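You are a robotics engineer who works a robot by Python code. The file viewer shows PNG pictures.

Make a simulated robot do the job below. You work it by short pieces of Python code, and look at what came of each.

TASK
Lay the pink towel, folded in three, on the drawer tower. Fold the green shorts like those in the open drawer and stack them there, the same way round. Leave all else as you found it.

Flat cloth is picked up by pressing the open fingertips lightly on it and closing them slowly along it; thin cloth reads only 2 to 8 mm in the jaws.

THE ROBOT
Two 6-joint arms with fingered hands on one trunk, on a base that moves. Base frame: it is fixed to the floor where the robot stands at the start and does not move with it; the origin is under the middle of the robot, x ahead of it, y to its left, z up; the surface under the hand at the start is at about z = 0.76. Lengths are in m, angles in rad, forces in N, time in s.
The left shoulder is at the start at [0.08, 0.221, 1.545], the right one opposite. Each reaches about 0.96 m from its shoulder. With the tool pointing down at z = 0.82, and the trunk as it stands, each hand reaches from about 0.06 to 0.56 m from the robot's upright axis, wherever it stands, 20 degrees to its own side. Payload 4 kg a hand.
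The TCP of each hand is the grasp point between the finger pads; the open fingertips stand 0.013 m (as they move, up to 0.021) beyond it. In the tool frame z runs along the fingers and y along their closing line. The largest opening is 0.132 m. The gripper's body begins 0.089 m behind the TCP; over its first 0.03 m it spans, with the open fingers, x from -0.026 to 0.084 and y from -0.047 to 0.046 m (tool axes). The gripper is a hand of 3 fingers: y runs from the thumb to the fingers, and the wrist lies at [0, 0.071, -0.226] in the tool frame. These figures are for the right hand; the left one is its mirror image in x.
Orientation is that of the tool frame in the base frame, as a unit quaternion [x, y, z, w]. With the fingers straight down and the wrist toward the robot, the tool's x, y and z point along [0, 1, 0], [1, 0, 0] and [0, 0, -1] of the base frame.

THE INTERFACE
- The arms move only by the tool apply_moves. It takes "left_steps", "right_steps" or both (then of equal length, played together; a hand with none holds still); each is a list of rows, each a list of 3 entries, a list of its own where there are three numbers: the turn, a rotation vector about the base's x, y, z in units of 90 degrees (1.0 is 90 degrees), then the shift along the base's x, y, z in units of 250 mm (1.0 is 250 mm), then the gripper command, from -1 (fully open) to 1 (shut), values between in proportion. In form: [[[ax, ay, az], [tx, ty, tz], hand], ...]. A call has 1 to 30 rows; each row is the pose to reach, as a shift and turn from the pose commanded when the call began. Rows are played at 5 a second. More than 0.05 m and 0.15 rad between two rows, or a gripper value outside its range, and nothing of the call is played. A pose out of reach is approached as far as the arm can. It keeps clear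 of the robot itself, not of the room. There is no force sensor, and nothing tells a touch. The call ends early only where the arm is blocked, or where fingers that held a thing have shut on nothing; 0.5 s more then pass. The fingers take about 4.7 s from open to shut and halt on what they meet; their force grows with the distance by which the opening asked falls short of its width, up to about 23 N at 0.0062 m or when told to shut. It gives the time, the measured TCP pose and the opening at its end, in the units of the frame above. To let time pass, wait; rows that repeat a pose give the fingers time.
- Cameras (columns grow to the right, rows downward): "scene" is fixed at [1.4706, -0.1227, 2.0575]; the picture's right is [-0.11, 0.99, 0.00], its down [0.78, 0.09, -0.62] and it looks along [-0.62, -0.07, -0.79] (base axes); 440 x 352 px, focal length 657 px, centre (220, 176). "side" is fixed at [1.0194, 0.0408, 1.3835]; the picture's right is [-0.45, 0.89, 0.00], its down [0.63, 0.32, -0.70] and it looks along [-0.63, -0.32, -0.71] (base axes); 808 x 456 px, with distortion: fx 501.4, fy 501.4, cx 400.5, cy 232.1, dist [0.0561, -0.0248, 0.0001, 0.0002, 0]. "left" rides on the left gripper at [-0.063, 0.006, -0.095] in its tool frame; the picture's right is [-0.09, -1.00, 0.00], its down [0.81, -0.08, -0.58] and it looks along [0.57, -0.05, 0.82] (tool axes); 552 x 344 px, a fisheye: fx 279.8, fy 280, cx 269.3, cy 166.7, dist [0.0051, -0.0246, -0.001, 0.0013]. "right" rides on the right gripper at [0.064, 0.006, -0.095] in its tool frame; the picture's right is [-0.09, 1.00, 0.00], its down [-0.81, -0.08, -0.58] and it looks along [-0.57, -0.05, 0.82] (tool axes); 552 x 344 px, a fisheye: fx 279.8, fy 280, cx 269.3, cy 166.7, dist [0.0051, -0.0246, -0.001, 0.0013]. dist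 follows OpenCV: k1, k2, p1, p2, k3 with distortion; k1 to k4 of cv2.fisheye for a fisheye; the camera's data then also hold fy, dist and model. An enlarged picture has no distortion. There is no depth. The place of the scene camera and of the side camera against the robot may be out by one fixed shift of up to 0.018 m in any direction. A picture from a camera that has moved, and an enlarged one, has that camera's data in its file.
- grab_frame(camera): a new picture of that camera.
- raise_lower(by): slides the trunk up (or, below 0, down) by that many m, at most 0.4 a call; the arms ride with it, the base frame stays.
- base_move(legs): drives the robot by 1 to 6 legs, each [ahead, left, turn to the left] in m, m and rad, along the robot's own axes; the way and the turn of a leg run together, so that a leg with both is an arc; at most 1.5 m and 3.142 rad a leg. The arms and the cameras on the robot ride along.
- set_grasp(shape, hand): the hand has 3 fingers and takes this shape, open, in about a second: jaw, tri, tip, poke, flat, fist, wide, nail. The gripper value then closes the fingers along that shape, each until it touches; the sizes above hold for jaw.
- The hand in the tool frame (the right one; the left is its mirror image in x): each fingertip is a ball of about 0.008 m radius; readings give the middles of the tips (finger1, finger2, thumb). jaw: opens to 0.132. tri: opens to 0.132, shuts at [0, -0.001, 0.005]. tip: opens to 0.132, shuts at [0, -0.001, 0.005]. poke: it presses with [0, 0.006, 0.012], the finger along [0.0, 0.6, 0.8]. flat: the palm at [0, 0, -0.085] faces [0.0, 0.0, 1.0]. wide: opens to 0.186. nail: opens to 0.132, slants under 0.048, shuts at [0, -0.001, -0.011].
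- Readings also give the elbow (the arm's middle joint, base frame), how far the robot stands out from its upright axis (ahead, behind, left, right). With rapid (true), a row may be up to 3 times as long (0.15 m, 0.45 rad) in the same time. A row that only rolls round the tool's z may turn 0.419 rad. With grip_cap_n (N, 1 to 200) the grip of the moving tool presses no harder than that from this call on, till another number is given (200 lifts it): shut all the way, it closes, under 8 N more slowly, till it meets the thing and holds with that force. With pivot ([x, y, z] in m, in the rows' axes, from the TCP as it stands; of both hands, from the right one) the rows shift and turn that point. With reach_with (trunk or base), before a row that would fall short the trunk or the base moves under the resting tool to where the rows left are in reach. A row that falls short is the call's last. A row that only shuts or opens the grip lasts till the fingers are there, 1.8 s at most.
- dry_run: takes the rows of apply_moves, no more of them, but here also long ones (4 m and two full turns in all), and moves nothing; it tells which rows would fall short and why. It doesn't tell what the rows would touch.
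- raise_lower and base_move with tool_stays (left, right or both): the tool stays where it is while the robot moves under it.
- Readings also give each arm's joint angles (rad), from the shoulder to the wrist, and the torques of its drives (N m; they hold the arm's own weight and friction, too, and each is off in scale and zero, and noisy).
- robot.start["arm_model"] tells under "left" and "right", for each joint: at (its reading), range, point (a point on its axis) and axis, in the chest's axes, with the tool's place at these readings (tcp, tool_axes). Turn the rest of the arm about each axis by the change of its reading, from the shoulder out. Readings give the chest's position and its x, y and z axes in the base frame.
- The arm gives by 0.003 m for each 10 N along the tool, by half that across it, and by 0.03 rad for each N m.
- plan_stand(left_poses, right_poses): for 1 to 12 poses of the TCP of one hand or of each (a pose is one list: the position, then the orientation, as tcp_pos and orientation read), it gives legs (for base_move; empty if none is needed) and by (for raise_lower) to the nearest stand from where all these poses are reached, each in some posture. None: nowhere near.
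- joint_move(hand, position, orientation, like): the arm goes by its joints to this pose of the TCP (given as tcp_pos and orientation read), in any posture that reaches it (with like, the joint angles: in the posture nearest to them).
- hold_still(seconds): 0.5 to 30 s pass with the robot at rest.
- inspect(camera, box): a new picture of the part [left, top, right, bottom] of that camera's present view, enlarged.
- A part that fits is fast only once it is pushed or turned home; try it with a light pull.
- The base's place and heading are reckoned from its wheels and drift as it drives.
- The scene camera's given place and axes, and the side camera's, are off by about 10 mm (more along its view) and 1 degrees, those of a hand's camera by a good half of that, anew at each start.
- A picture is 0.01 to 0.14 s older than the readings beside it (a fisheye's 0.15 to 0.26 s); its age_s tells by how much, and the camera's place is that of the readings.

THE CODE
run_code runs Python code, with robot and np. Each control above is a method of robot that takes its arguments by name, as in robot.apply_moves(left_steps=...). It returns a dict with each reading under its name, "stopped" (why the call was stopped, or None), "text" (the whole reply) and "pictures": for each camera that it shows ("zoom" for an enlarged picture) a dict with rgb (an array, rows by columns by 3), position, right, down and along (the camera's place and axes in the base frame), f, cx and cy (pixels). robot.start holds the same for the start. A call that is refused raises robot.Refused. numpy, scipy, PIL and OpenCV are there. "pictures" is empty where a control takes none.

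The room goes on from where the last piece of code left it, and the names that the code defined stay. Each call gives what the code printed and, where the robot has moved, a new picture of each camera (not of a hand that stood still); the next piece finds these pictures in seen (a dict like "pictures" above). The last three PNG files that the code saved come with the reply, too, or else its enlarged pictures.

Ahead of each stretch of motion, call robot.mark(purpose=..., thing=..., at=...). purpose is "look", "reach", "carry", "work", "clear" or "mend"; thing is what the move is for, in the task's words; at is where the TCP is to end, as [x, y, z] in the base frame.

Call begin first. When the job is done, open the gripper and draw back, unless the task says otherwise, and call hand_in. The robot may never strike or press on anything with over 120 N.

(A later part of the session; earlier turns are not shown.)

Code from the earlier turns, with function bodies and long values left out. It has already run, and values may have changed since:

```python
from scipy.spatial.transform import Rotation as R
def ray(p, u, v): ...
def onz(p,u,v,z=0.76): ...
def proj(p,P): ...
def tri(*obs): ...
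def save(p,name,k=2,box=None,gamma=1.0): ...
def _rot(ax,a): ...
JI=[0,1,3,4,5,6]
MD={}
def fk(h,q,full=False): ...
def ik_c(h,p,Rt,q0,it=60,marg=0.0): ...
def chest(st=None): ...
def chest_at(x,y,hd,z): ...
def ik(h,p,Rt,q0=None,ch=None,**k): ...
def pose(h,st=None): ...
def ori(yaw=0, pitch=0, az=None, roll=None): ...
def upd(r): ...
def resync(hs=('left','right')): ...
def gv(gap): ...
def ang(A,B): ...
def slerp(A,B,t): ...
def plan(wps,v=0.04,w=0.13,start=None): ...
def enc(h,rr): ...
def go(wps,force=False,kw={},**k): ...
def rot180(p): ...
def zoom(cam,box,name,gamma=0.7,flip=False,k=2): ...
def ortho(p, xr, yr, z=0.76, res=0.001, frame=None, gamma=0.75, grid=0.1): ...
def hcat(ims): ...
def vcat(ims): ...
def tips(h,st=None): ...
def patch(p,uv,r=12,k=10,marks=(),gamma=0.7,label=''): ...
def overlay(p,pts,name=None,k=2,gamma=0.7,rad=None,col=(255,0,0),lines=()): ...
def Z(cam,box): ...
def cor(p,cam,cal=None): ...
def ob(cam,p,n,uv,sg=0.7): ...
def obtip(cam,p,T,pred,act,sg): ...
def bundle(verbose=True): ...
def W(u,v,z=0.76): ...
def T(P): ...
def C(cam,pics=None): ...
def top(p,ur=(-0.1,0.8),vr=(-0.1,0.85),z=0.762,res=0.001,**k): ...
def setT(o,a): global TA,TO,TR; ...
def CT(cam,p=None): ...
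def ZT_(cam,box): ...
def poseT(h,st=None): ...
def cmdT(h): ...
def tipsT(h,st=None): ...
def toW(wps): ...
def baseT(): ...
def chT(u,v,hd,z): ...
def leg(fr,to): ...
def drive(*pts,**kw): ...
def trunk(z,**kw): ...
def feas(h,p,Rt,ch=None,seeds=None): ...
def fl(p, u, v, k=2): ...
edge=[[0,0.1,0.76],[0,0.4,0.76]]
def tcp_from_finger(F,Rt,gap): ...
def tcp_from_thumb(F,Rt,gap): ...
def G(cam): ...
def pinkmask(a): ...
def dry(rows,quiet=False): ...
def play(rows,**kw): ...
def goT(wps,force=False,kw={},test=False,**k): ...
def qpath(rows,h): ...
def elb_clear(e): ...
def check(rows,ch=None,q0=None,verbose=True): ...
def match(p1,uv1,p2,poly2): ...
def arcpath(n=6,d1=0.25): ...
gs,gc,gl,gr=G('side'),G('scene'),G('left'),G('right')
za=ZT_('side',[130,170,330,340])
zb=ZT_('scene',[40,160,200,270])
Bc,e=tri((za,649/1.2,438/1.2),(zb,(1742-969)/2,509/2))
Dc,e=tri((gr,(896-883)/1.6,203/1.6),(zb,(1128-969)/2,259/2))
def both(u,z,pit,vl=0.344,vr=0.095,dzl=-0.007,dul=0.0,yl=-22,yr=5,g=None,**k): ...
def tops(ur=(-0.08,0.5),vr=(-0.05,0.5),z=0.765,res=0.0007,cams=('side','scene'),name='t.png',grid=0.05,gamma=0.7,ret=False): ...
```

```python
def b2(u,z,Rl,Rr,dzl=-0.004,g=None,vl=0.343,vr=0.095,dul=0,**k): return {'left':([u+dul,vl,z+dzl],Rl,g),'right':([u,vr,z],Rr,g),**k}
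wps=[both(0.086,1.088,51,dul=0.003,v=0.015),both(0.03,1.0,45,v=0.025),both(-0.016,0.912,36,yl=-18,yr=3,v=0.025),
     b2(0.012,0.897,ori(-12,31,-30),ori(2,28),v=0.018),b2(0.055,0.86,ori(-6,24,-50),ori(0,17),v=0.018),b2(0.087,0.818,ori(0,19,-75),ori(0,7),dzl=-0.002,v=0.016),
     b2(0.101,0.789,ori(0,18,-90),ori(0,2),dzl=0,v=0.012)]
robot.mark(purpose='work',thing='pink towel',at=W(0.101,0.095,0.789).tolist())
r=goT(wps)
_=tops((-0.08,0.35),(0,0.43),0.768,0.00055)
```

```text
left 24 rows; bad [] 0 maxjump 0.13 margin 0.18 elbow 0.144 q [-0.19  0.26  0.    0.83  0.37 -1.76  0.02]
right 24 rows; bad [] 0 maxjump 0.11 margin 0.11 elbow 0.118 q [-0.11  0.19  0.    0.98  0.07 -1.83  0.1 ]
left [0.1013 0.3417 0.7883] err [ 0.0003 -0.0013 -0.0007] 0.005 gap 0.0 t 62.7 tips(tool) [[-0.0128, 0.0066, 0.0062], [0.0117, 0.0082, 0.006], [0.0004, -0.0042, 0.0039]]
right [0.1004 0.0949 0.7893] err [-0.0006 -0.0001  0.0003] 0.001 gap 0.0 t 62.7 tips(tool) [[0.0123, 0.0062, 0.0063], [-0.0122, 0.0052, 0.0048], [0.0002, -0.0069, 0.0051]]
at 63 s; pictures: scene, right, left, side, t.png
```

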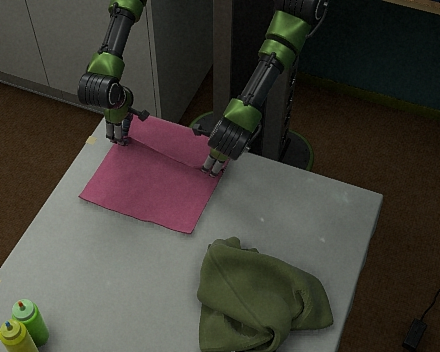

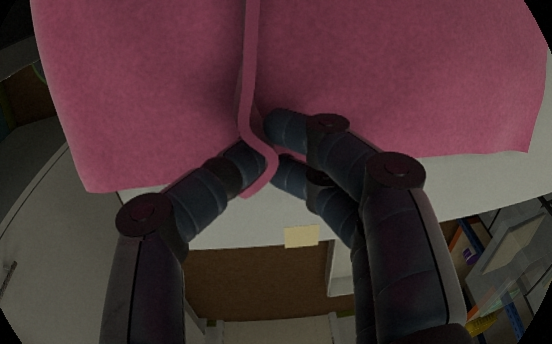

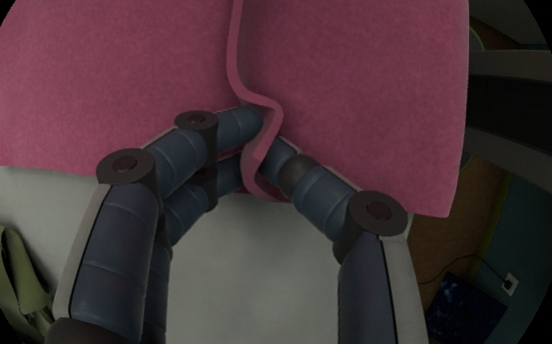

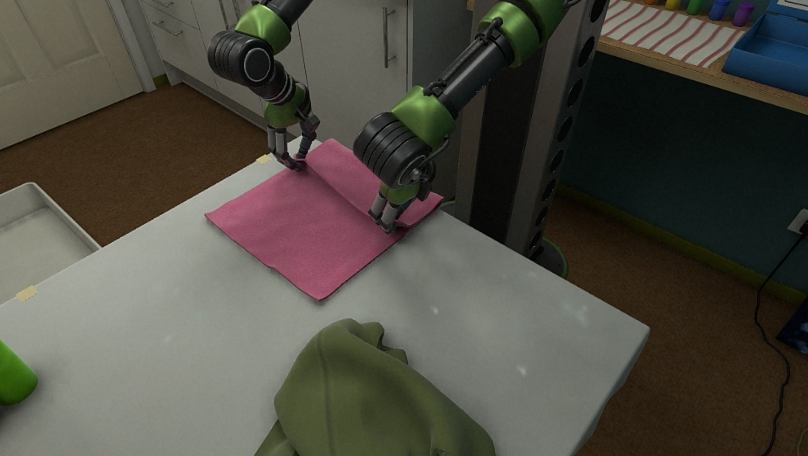

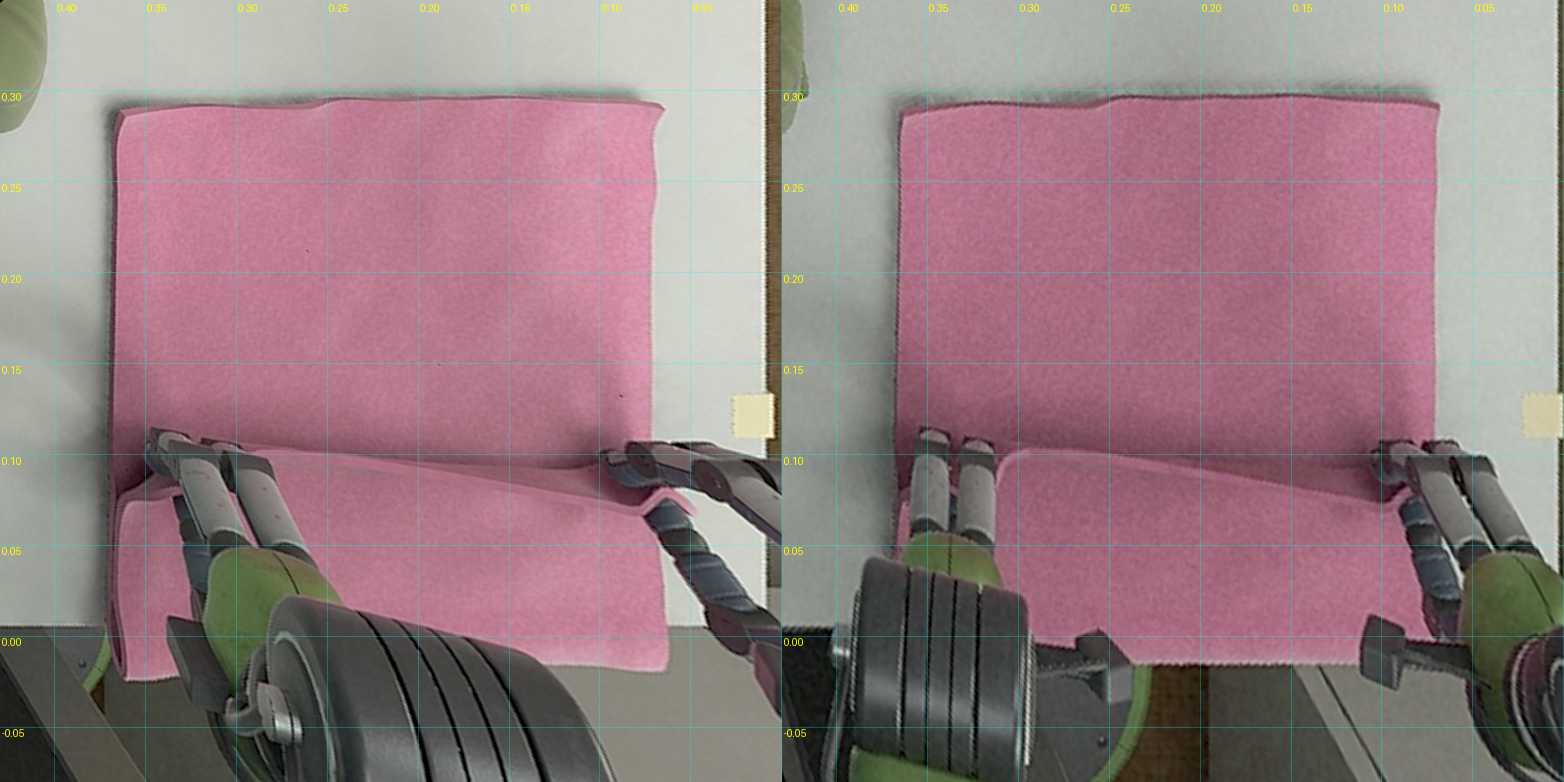

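```python
Rl=cmdT('left')[1]; Rr=cmdT('right')[1]
robot.mark(purpose='clear',thing='pink towel',at=W(0.18,0.095,0.84).tolist())
wps=[b2(0.122,0.790,Rl,Rr,dzl=0.001,g=gv(0.045),n=8),b2(0.158,0.793,Rl,ori(0,5),dzl=0.001,v=0.013),b2(0.19,0.835,ori(5,14,-45),ori(-5,12),dzl=0,v=0.02)]
r=goT(wps)
_=tops((-0.08,0.35),(0,0.43),0.768,0.00055)
for ub,cz in ((-0.32,1.42),(-0.32,1.39),(-0.27,1.48),(-0.25,1.50),(-0.25,1.47),(-0.22,1.52)):
    ch=chT(ub,0.275,0,cz); print(ub,cz)
    for h,v,sg in(('left',0.34,1),('right',0.095,-1)):
        o=[]
        for u,z,yw,pit in [(0.28,0.776,0,0),(0.28,0.776,25,0),(0.255,0.776,0,0),(0.255,0.776,25,0),(0.24,0.83,15,18),(0.135,0.91,0,40),(0.0,0.785,0,45),(-0.01,0.76,0,55)]:
            f=feas(h,[u,v,z],ori(yw*sg,pit,0),ch); o.append((int(f[0]),float(f[1]),round(float(elb_clear(fk(h,f[2],True)[2][2])),2)))
        print(h,o)
```

```text
left 14 rows; bad [] 0 maxjump 0.26 margin 0.24 elbow 0.275 q [-0.22  0.33  0.    0.94  0.31 -1.75  0.23]
right 14 rows; bad [] 0 maxjump 0.1 margin 0.17 elbow 0.256 q [-0.09  0.26  0.    1.06  0.09 -1.8   0.17]
left [0.1907 0.3416 0.8346] err [ 0.0007 -0.0014 -0.0004] 0.006 gap 0.0452 t 66.4 tips(tool) [[-0.0117, 0.0308, 0.0049], [0.0121, 0.0301, 0.0054], [0.0004, -0.0311, 0.0038]]
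right [0.1894 0.0947 0.8354] err [-0.0006 -0.0003  0.0004] 0.003 gap 0.0439 t 66.4 tips(tool) [[0.0118, 0.0302, 0.005], [-0.0125, 0.03, 0.0053], [-0.0005, -0.0303, 0.0036]]
-0.32 1.42
left [(0, 0.18, 0.42), (0, 0.26, 0.41), (1, 0.18, 0.43), (1, 0.21, 0.39), (1, 0.06, 0.28), (1, 0.08, 0.16), (1, 0.59, 0.21), (1, 0.66, 0.24)]
right [(0, 0.09, 0.45), (1, 0.24, 0.43), (1, 0.05, 0.39), (1, 0.08, 0.38), (0, 0.0, 0.28), (1, 0.09, 0.13), (1, 0.51, 0.15), (1, 0.46, 0.19)]
-0.32 1.39
left [(0, 0.11, 0.44), (1, 0.18, 0.41), (1, 0.01, 0.39), (1, 0.08, 0.37), (0, 0.0, 0.28), (0, 0.0, 0.17), (1, 0.51, 0.21), (1, 0.64, 0.24)]
right [(1, 0.02, 0.41), (1, 0.04, 0.4), (0, 0.0, 0.38), (0, 0.0, 0.37), (0, 0.0, 0.28), (0, 0.0, 0.14), (1, 0.45, 0.16), (1, 0.42, 0.19)]
-0.27 1.48
left [(0, 0.29, 0.39), (0, 0.37, 0.38), (1, 0.18, 0.4), (1, 0.32, 0.36), (1, 0.19, 0.24), (1, 0.27, 0.16), (1, 0.67, 0.24), (1, 0.51, 0.25)]
right [(0, 0.14, 0.42), (1, 0.32, 0.4), (1, 0.16, 0.36), (1, 0.19, 0.35), (1, 0.11, 0.23), (1, 0.3, 0.12), (1, 0.46, 0.19), (1, 0.46, 0.26)]
-0.25 1.5
left [(0, 0.32, 0.38), (0, 0.34, 0.38), (1, 0.23, 0.38), (1, 0.36, 0.35), (1, 0.24, 0.23), (1, 0.33, 0.16), (1, 0.66, 0.25), (1, 0.39, 0.26)]
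right [(1, 0.18, 0.41), (1, 0.34, 0.38), (1, 0.19, 0.35), (1, 0.23, 0.34), (1, 0.16, 0.22), (1, 0.38, 0.12), (1, 0.45, 0.22), (1, 0.47, 0.3)]
-0.25 1.47
left [(1, 0.27, 0.38), (1, 0.28, 0.36), (1, 0.14, 0.34), (1, 0.21, 0.32), (1, 0.15, 0.23), (1, 0.25, 0.16), (1, 0.64, 0.26), (1, 0.39, 0.27)]
right [(1, 0.12, 0.36), (1, 0.16, 0.35), (1, 0.05, 0.32), (1, 0.1, 0.32), (1, 0.07, 0.22), (1, 0.29, 0.12), (1, 0.41, 0.22), (1, 0.42, 0.31)]
-0.22 1.52
left [(0, 0.32, 0.37), (1, 0.18, 0.38), (1, 0.33, 0.34), (1, 0.37, 0.32), (1, 0.29, 0.21), (1, 0.41, 0.18), (1, 0.48, 0.26), (1, 0.2, 0.26)]
right [(1, 0.31, 0.37), (1, 0.32, 0.35), (1, 0.21, 0.32), (1, 0.24, 0.31), (1, 0.21, 0.2), (1, 0.46, 0.13), (1, 0.44, 0.27), (0, 0.0, 0.34)]
at 66 s; pictures: scene, right, left, side, t.png
```

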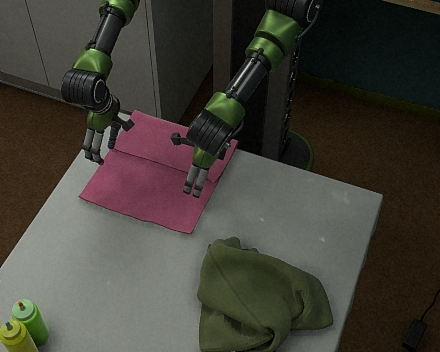

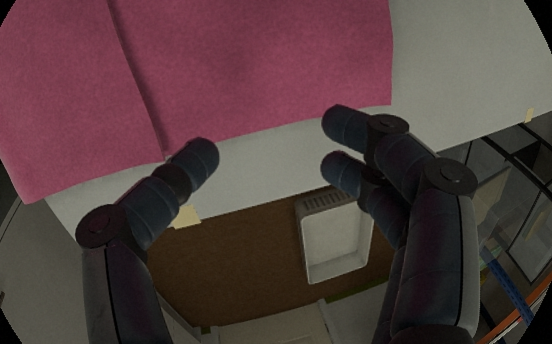

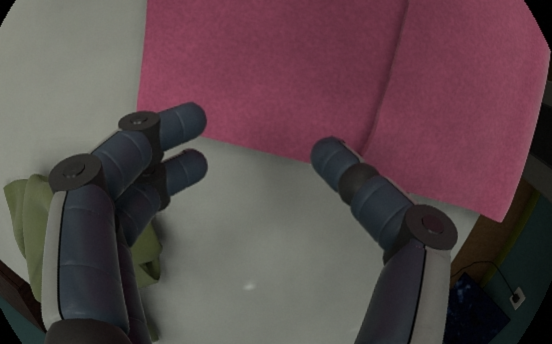

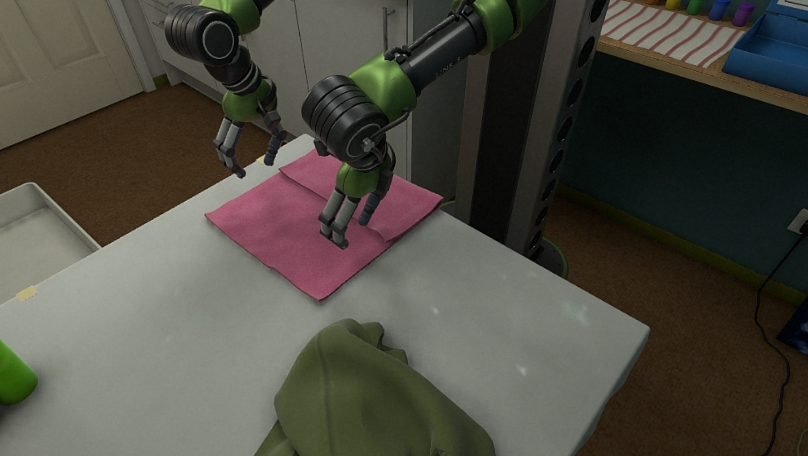

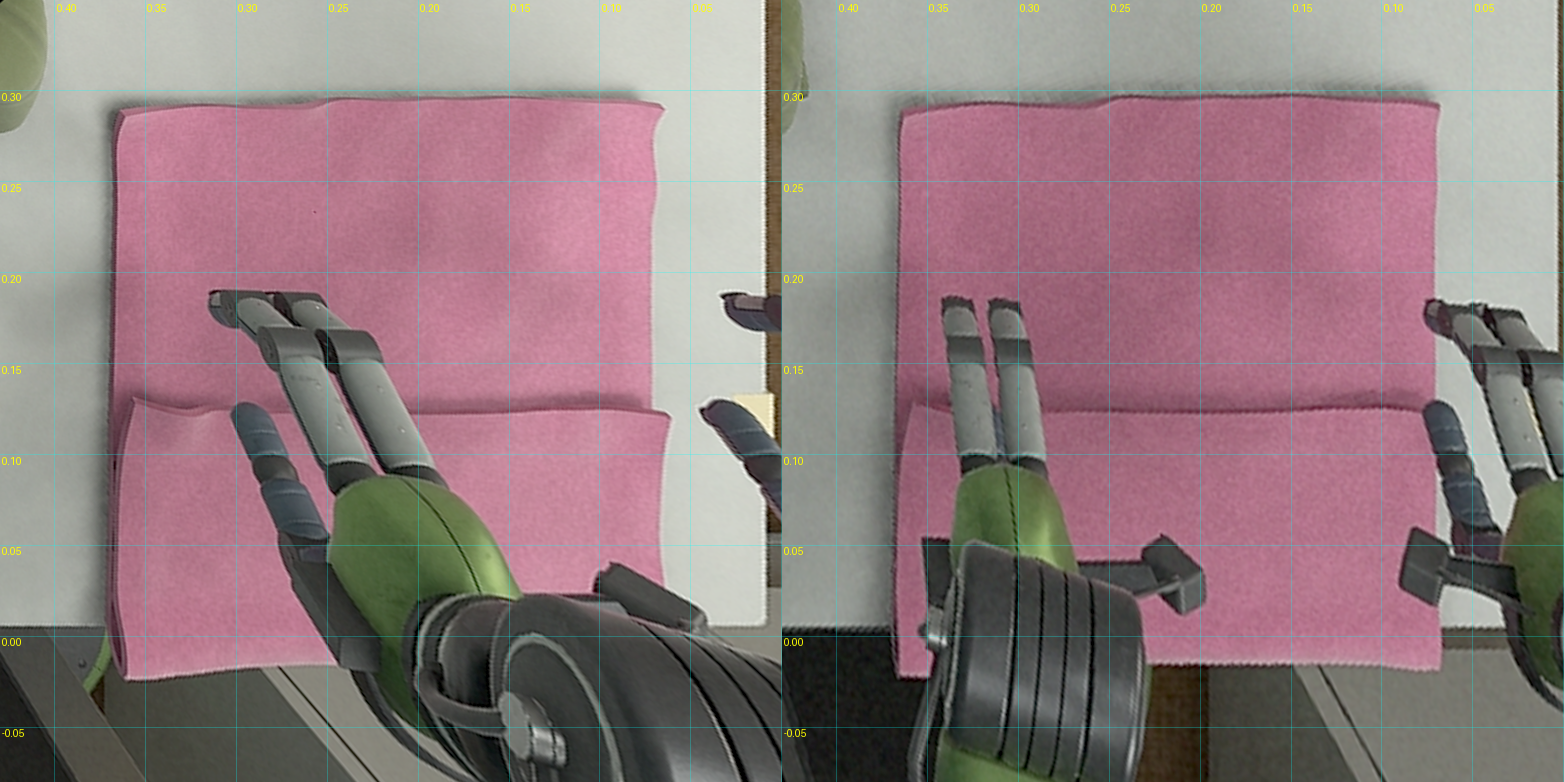

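```python
robot.mark(purpose='reach',thing='pink towel',at=W(0.279,0.097,0.775).tolist())
drive([-0.25,0.255,0])
trunk(1.475,tool_stays='both')
Rl=ori(8,0); Rr=ori(-8,0)
print(poseT('left')[0],poseT('right')[0])
wps=[{'left':([0.277,0.338,0.795],Rl,gv(0.04)),'right':([0.280,0.099,0.795],Rr,gv(0.04)),'v':0.015}]
r=goT(wps)
zl=ZT_('left',[160,40,380,260]); zr=ZT_('right',[160,40,380,260])
hcat([ortho(zl,(0.2,0.36),(0.27,0.43),0.765,0.00025,grid=0.02),ortho(zr,(0.2,0.36),(0.0,0.16),0.765,0.00025,grid=0.02)]).save('a.png')
zs_=ZT_('side',[170,150,370,320]); overlay(zs_,np.vstack([tipsT('left'),tipsT('right')]),'b.png',k=1.6,rad=0.008)
```

```text
base [-0.2468  0.2539  0.4161] stopped None t 68.3
chest [0.1222, -0.2622, 1.4889] None
[0.2595 0.324  0.8346] [0.2602 0.0776 0.8356]
left 4 rows; bad [] 0 maxjump 0.24 margin 0.08 elbow 0.292 q [-0.24  0.59  0.    0.55  0.25 -1.8   0.35]
right 4 rows; bad [] 0 maxjump 0.22 margin 0.03 elbow 0.282 q [-0.1   0.52  0.    0.67  0.17 -1.87  0.24]
left [0.2769 0.3387 0.7945] err [-0.0001  0.0007 -0.0005] 0.003 gap 0.0409 t 71.3 tips(tool) [[-0.0126, 0.028, 0.0044], [0.0125, 0.0285, 0.005], [0.0, -0.0289, 0.0045]]
right [0.2792 0.0995 0.7947] err [-0.0008  0.0005 -0.0003] 0.003 gap 0.0396 t 71.3 tips(tool) [[0.0126, 0.0283, 0.0068], [-0.0127, 0.0278, 0.0058], [-0.0002, -0.0288, 0.0038]]
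at 71 s; pictures: scene, right, left, side, a.png, b.png
```

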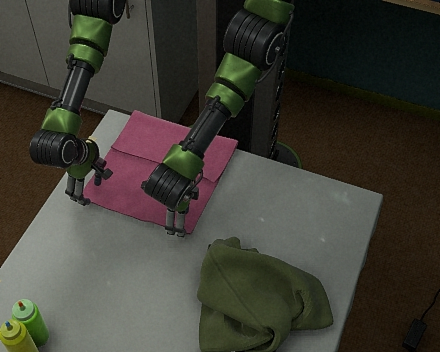

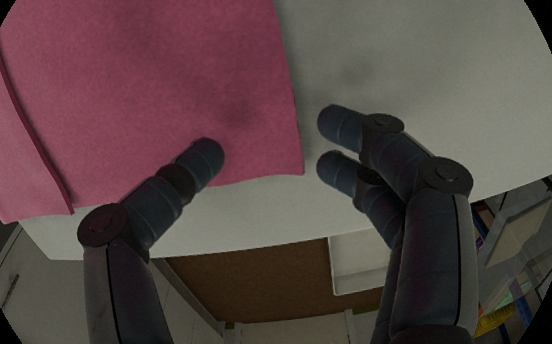

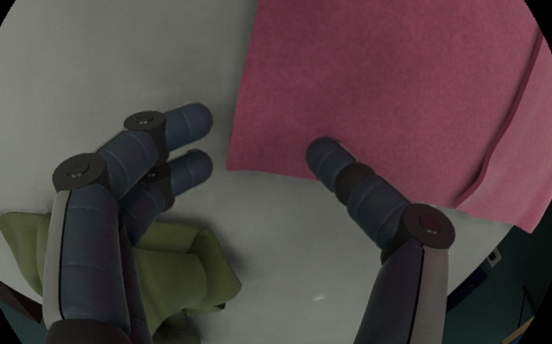

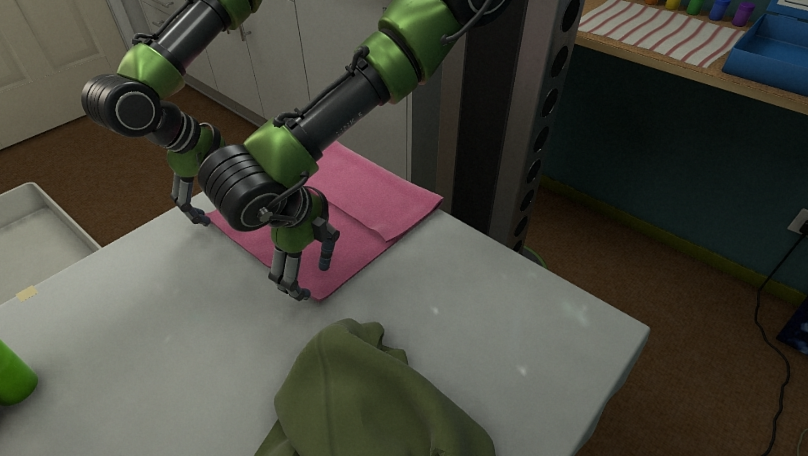

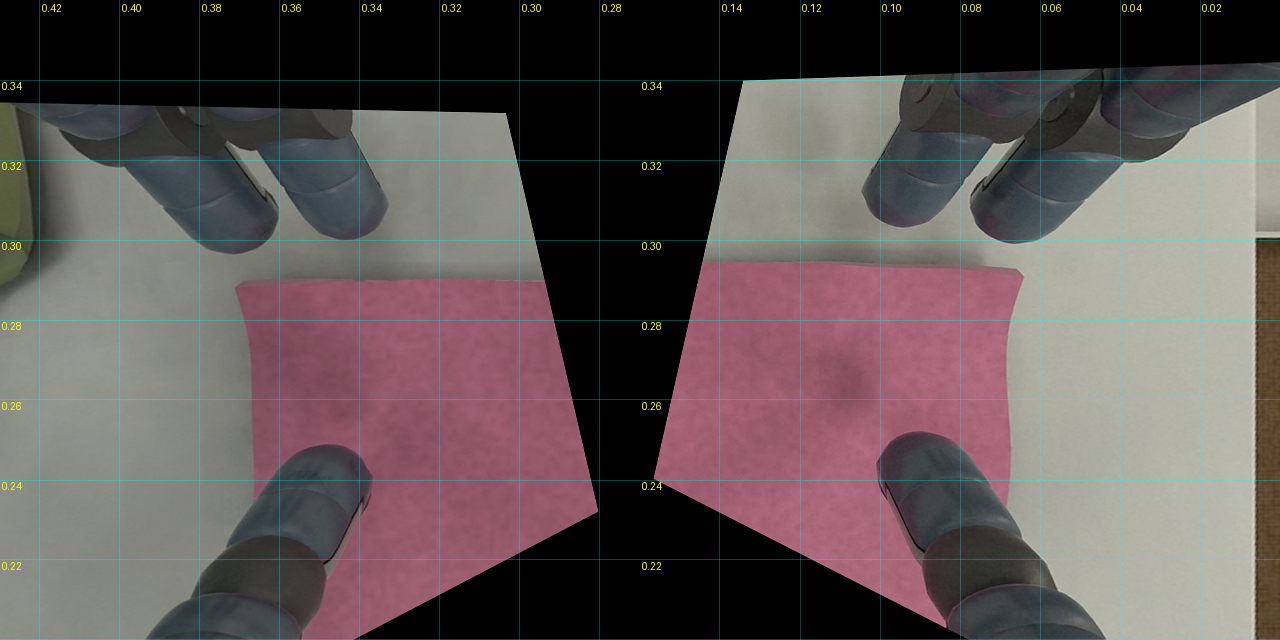

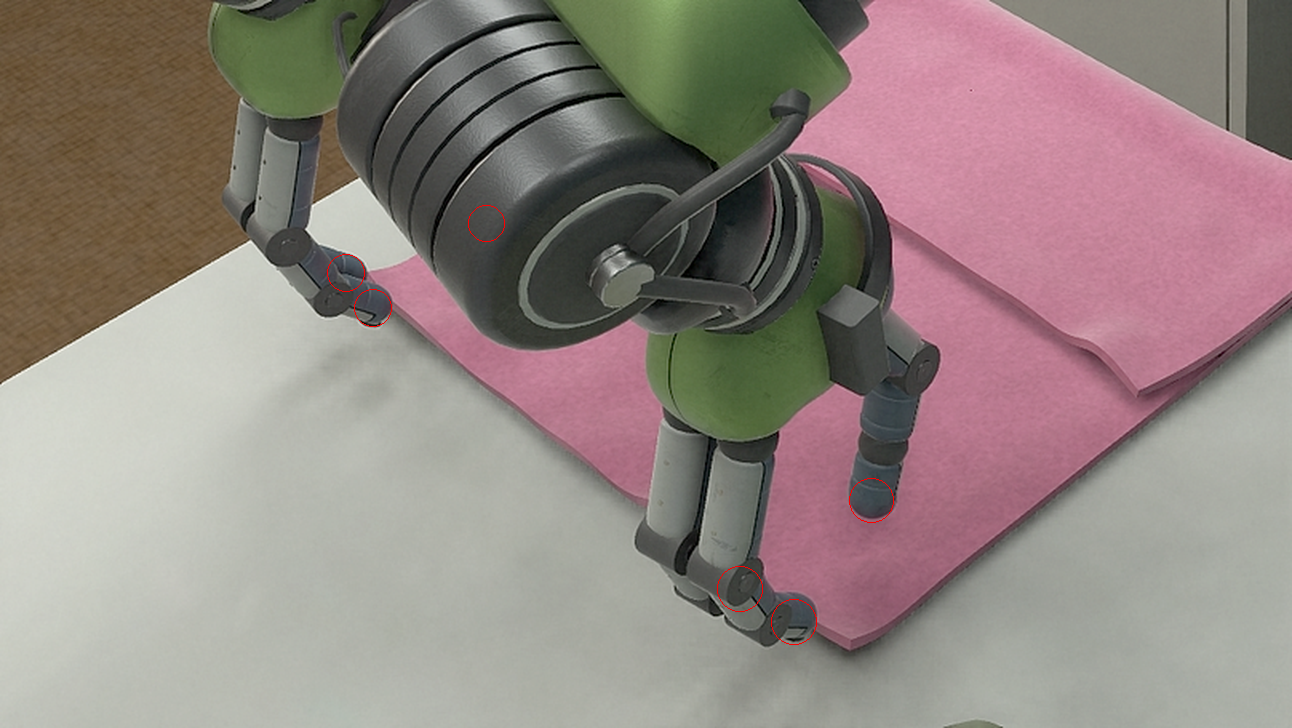

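```python
def two(pl,pr,Rl=None,Rr=None,g=None,**k): return {'left':(pl,Rl,g),'right':(pr,Rr,g),**k}
wps=[two([0.277,0.339,0.781],[0.280,0.098,0.781],n=2),two([0.277,0.339,0.7747],[0.280,0.098,0.7745],n=2),{'n':1},
     two([0.2585,0.3365,0.7752],[0.2615,0.1005,0.775],g=1.0,n=10),{'n':2}]
r=goT(wps)
zl=ZT_('left',[160,40,380,260]); zr=ZT_('right',[160,40,380,260])
hcat([overlay(zl,[],k=1.3),overlay(zr,[],k=1.3)]).save('a.png')
zs_=ZT_('side',[170,150,370,320]); overlay(zs_,[],'b.png',k=1.6,rad=0.008)
```

```text
left 17 rows; bad [(9, 0.017, 0.03), (10, 1.354, 2.91), (11, 1.036, 1.88), (12, 1.016, 2.03)] 8 maxjump 1.92 margin 0.0 elbow 0.375 q [-0.17  2.16  0.    0.03  1.37 -1.62 -3.  ]
right 17 rows; bad [] 0 maxjump 0.11 margin 0.18 elbow 0.347 q [-0.11  0.48  0.    0.66  0.17 -1.83  0.24]
left [0.2586 0.337  0.7756] err [0.0001 0.0005 0.0004] 0.004 gap 0.0109 t 74.8 tips(tool) [[-0.0121, 0.009, 0.0039], [0.012, 0.0075, 0.0031], [0.0004, -0.0061, 0.0002]]
right [0.2614 0.1013 0.7748] err [-0.0001  0.0008 -0.0002] 0.003 gap 0.0083 t 74.8 tips(tool) [[0.0126, 0.0083, 0.003], [-0.012, 0.0058, 0.0033], [-0.0006, -0.0062, -0.0003]]
at 75 s; pictures: scene, right, left, side, a.png, b.png
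```

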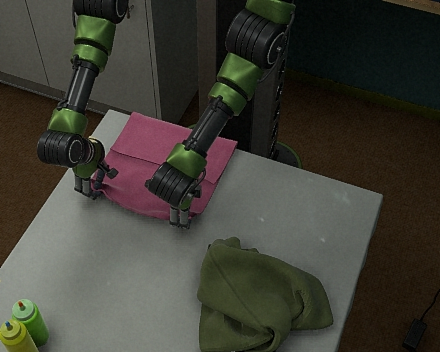

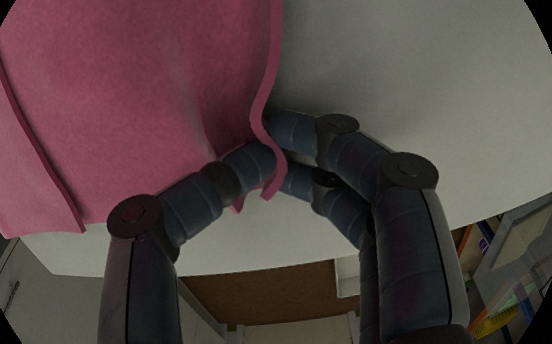

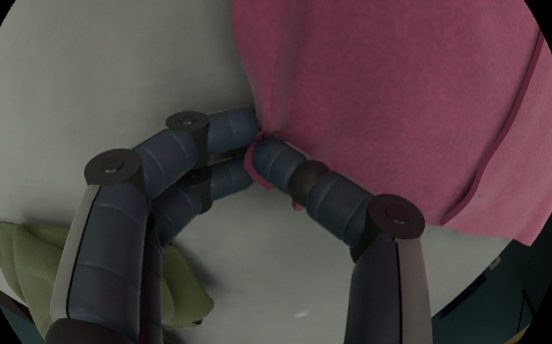

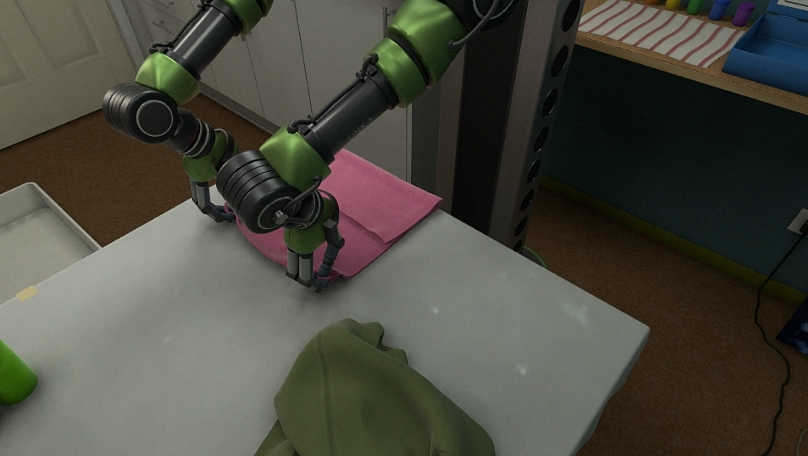

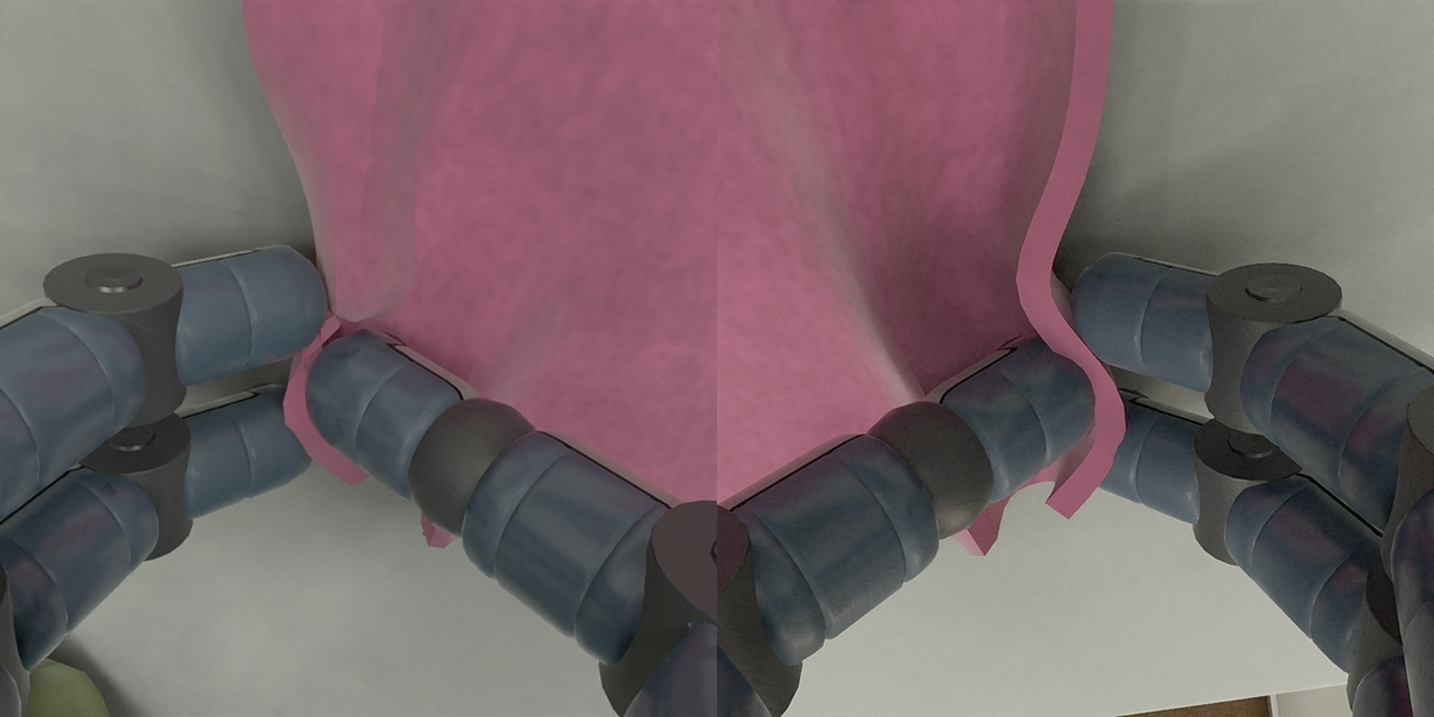

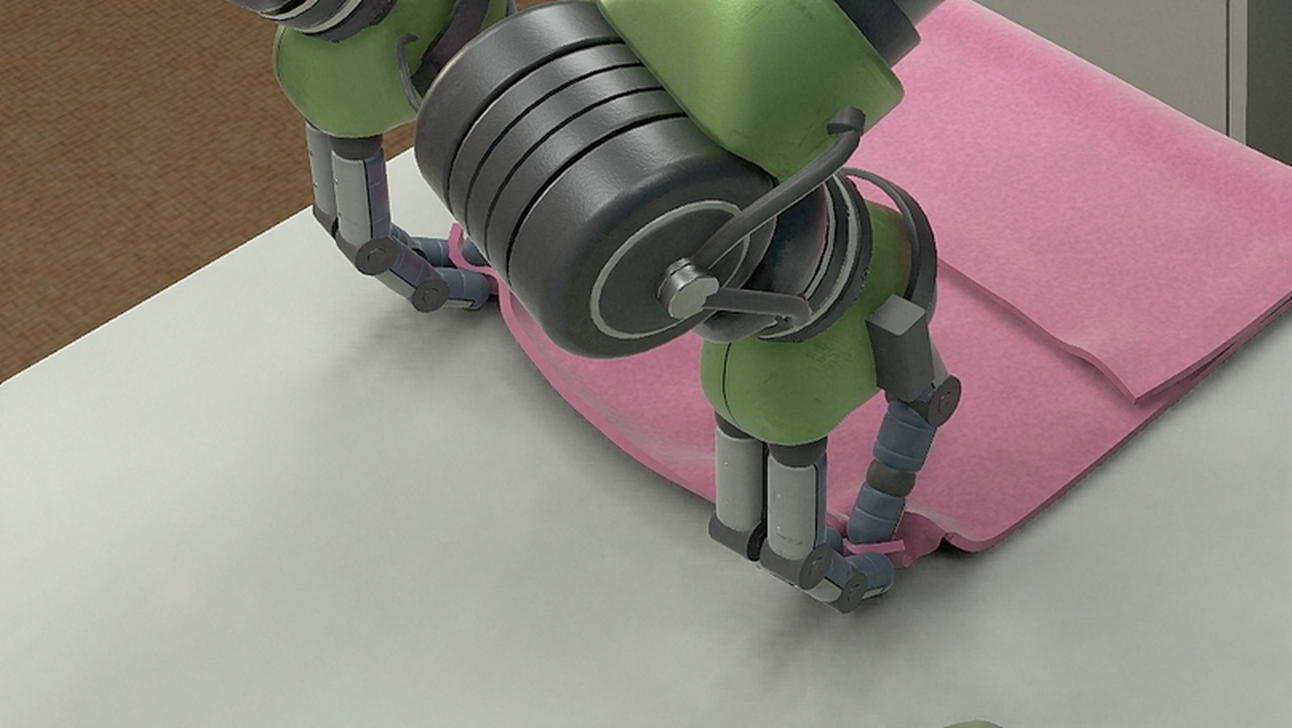

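```python
def ik_c(h,p,Rt,q0,it=60,marg=0.0):
    m=MD[h]; q=np.array(q0,float); lo=m['rg'][:,0]+marg; hi=m['rg'][:,1]-marg; lo[2]=hi[2]=0
    lo[3]=0.33
    for i in range(it):
        pp,RR,pts,axs=fk(h,q,True)
        e=np.r_[p-pp,0.3*R.from_matrix(Rt@RR.T).as_rotvec()]
        if np.linalg.norm(e)<1e-4: break
        J=np.vstack([np.cross(axs,pp-pts).T,0.3*axs.T])
        for _ in range(2):
            dq=J.T@np.linalg.solve(J@J.T+(2e-4+0.02*e@e)*np.eye(6),e)
            blk=((q[JI]<=lo[JI]+1e-9)&(dq<0))|((q[JI]>=hi[JI]-1e-9)&(dq>0))
            if not blk.any(): break
            J[:,blk]=0
        dq*=min(1,0.2/max(np.abs(dq).max(),1e-9))
        q[JI]+=dq; q=np.clip(q,lo,hi)
    pp,RR=fk(h,q)
    return q,np.linalg.norm(p-pp),np.linalg.norm(R.from_matrix(Rt@RR.T).as_rotvec())
def f2(u,z,pit,yw=5,g=None,vl=0.338,vr=0.099,du=-0.002,**k): return two([u+du,vl,z],[u,vr,z],ori(yw,pit,0),ori(-yw,pit,0),g,**k)
robot.mark(purpose='work',thing='pink towel',at=W(0.004,0.099,0.793).tolist())
wps=[f2(0.254,0.79,5,8,v=0.008),f2(0.228,0.828,17,7,v=0.016),f2(0.185,0.872,28,5,v=0.018),f2(0.135,0.893,38,3,v=0.018),f2(0.08,0.868,43,0,v=0.018),f2(0.032,0.825,46,0,v=0.018),f2(0.006,0.796,48,0,v=0.013)]
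r=goT(wps)
_=tops((-0.08,0.25),(0,0.43),0.774,0.00055)
```

```text
left 25 rows; bad [] 0 maxjump 0.2 margin 0.13 elbow 0.153 q [-1.19 -0.55  0.    1.78 -0.14 -1.19  1.24]
right 25 rows; bad [] 0 maxjump 0.19 margin 0.08 elbow 0.128 q [-0.87 -0.69  0.    1.84 -0.12 -1.06  0.93]
left [0.0034 0.3391 0.7961] err [-0.0006  0.0011  0.0001] 0.003 gap 0.0086 t 80.4 tips(tool) [[-0.012, 0.0078, 0.0045], [0.012, 0.0075, 0.0031], [-0.0005, -0.005, 0.0001]]
right [0.0055 0.0992 0.7963] err [-0.0005  0.0002  0.0003] 0.006 gap 0.0059 t 80.4 tips(tool) [[0.0115, 0.0081, 0.0041], [-0.012, 0.0058, 0.0033], [0.0004, -0.0056, 0.0004]]
at 80 s; pictures: scene, right, left, side, t.png
```

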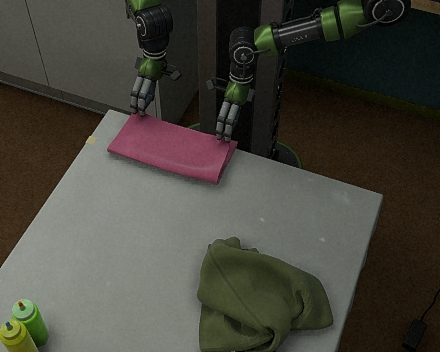

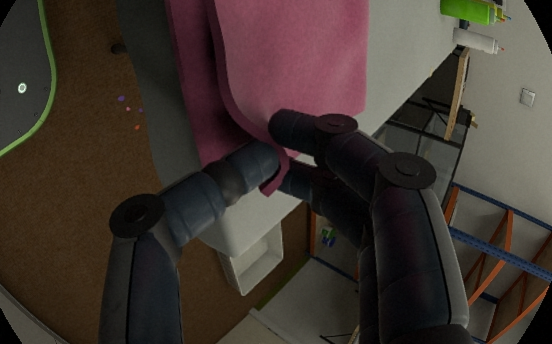

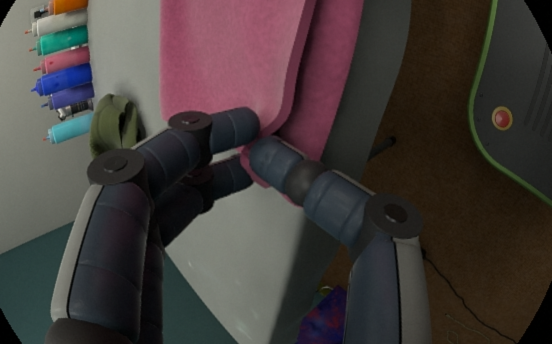

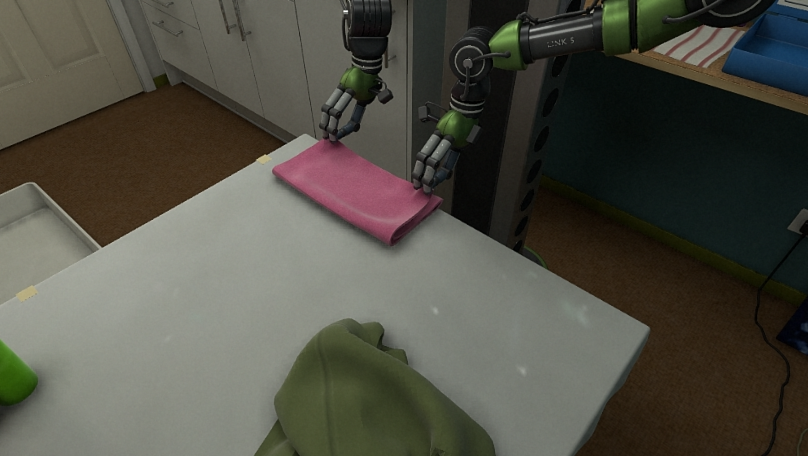

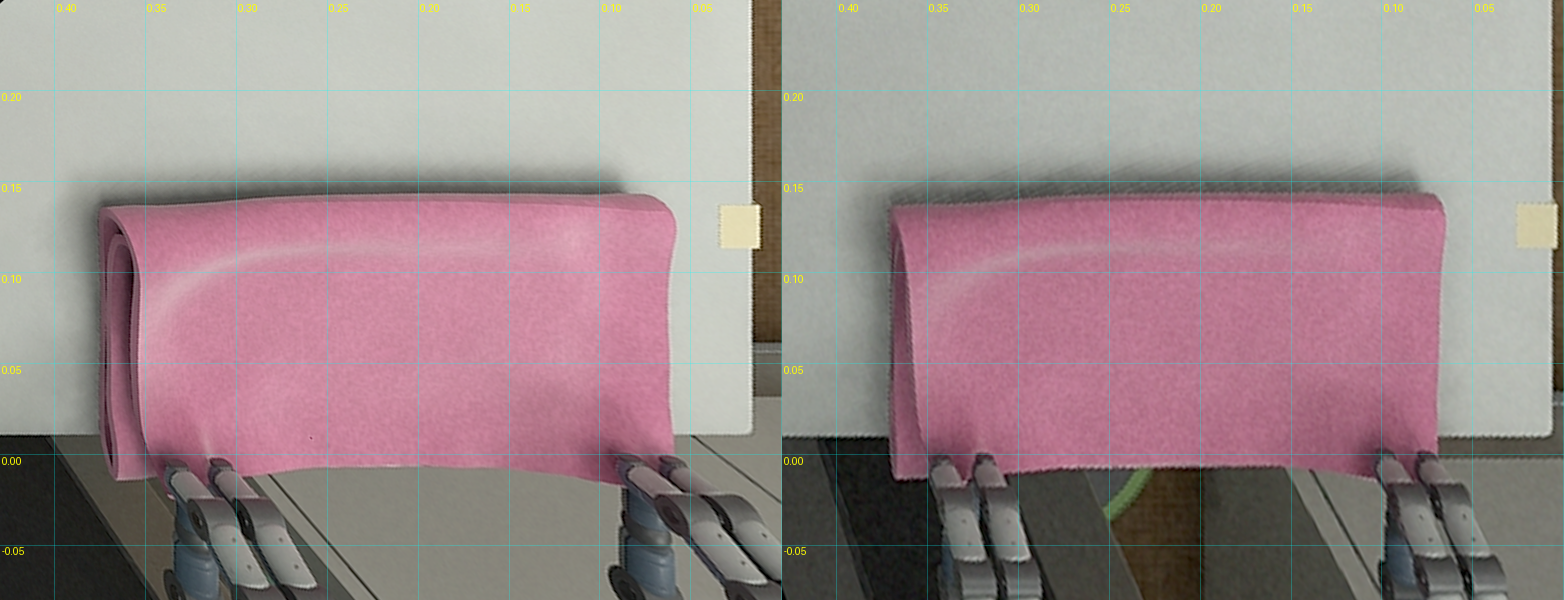

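```python
zs_=ZT_('side',[370,160,470,255]); zl=ZT_('left',[190,0,400,220]); zr=ZT_('right',[130,0,350,220])
overlay(zs_,[],'b.png',k=1.8)
hcat([overlay(zl,[],k=1.4,lines=[edge]),overlay(zr,[],k=1.4,lines=[[[0,0.0,0.76],[0,0.4,0.76]]])]).save('a.png')
```

```text
at 80 s; pictures: b.png, a.png
```

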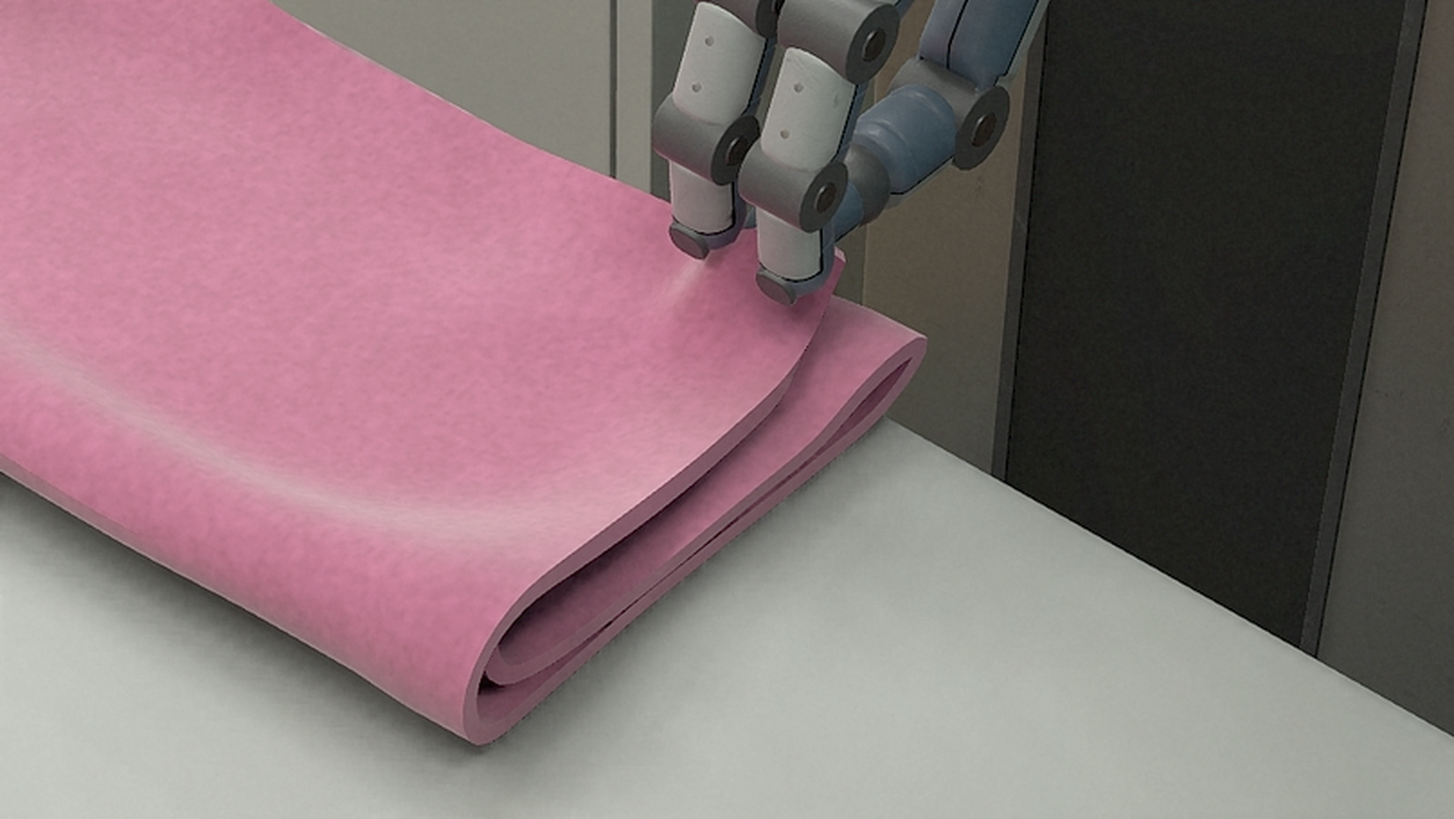

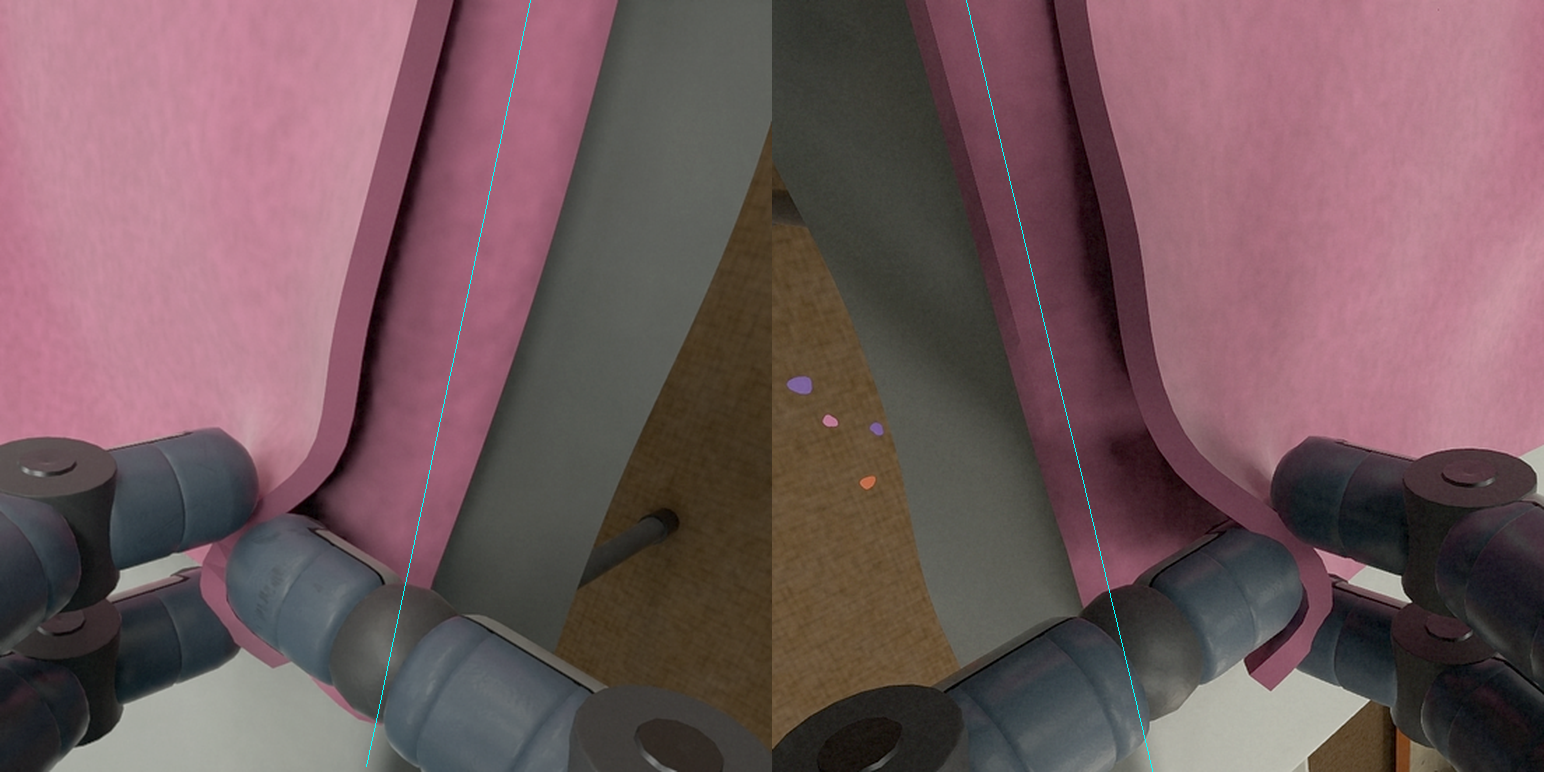

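```python
def th2(u,z,gap,pit=55,vl=0.335,vr=0.101,g=None,dl=0,**k):
    Rt=ori(0,pit); return two(tcp_from_thumb([u+dl,vl,z],Rt,gap),tcp_from_thumb([u,vr,z],Rt,gap),Rt,Rt,gv(gap) if g is None else g,**k)
print(tipsT('left'),tipsT('right'))
robot.mark(purpose='reach',thing='pink towel',at=W(0.008,0.101,0.785).tolist())
wps=[f2(0.004,0.793,48,0,n=1),th2(-0.001,0.788,0.022,49,0.338,0.099,dl=-0.002,n=5),th2(-0.030,0.787,0.038,52,0.337,0.10,n=4),th2(-0.030,0.752,0.040,55,n=3),th2(-0.016,0.746,0.040,55,n=2)]
r=goT(wps)
zs_=ZT_('side',[370,160,470,255]); zl=ZT_('left',[170,0,400,240]); zr=ZT_('right',[130,0,370,240])
overlay(zs_,[],'b.png',k=1.8)
hcat([overlay(zl,[],k=1.4,lines=[edge]),overlay(zr,[],k=1.4,lines=[[[0,0.0,0.76],[0,0.4,0.76]]])]).save('a.png')
_=tops((-0.08,0.25),(0,0.43),0.774,0.00055)
print(tipsT('left'),tipsT('right'))
```

```text
[[0.012  0.3271 0.7989]
 [0.0108 0.3511 0.7996]
 [0.0001 0.3386 0.7923]] [[0.0141 0.1106 0.7995]
 [0.0118 0.0872 0.7984]
 [0.0021 0.0996 0.7919]]
left 15 rows; bad [] 0 maxjump 0.06 margin 0.39 elbow 0.262 q [-1.38 -0.51  0.    1.63 -0.29 -1.09  1.51]
right 15 rows; bad [] 0 maxjump 0.12 margin 0.42 elbow 0.258 q [-1.21 -0.66  0.    1.69 -0.3  -0.95  1.38]
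left [-0.0027  0.3359  0.7727] err [-0.0005  0.0009  0.0009] 0.004 gap 0.0383 t 84.0 tips(tool) [[-0.0126, 0.028, 0.0058], [0.0117, 0.0282, 0.0063], [0.0003, -0.0288, 0.0036]]
right [-0.0028  0.1018  0.7716] err [-0.0006  0.0008 -0.0002] 0.005 gap 0.0389 t 84.0 tips(tool) [[0.0115, 0.0273, 0.0051], [-0.0121, 0.0272, 0.0048], [-0.0005, -0.0288, 0.0039]]
[[ 0.018   0.3232  0.7923]
 [ 0.0186  0.3475  0.7923]
 [-0.0163  0.3363  0.747 ]] [[ 0.017   0.1133  0.7911]
 [ 0.0167  0.0897  0.7911]
 [-0.0161  0.1014  0.7458]]
at 84 s; pictures: scene, right, left, side, b.png, a.png, t.png
```

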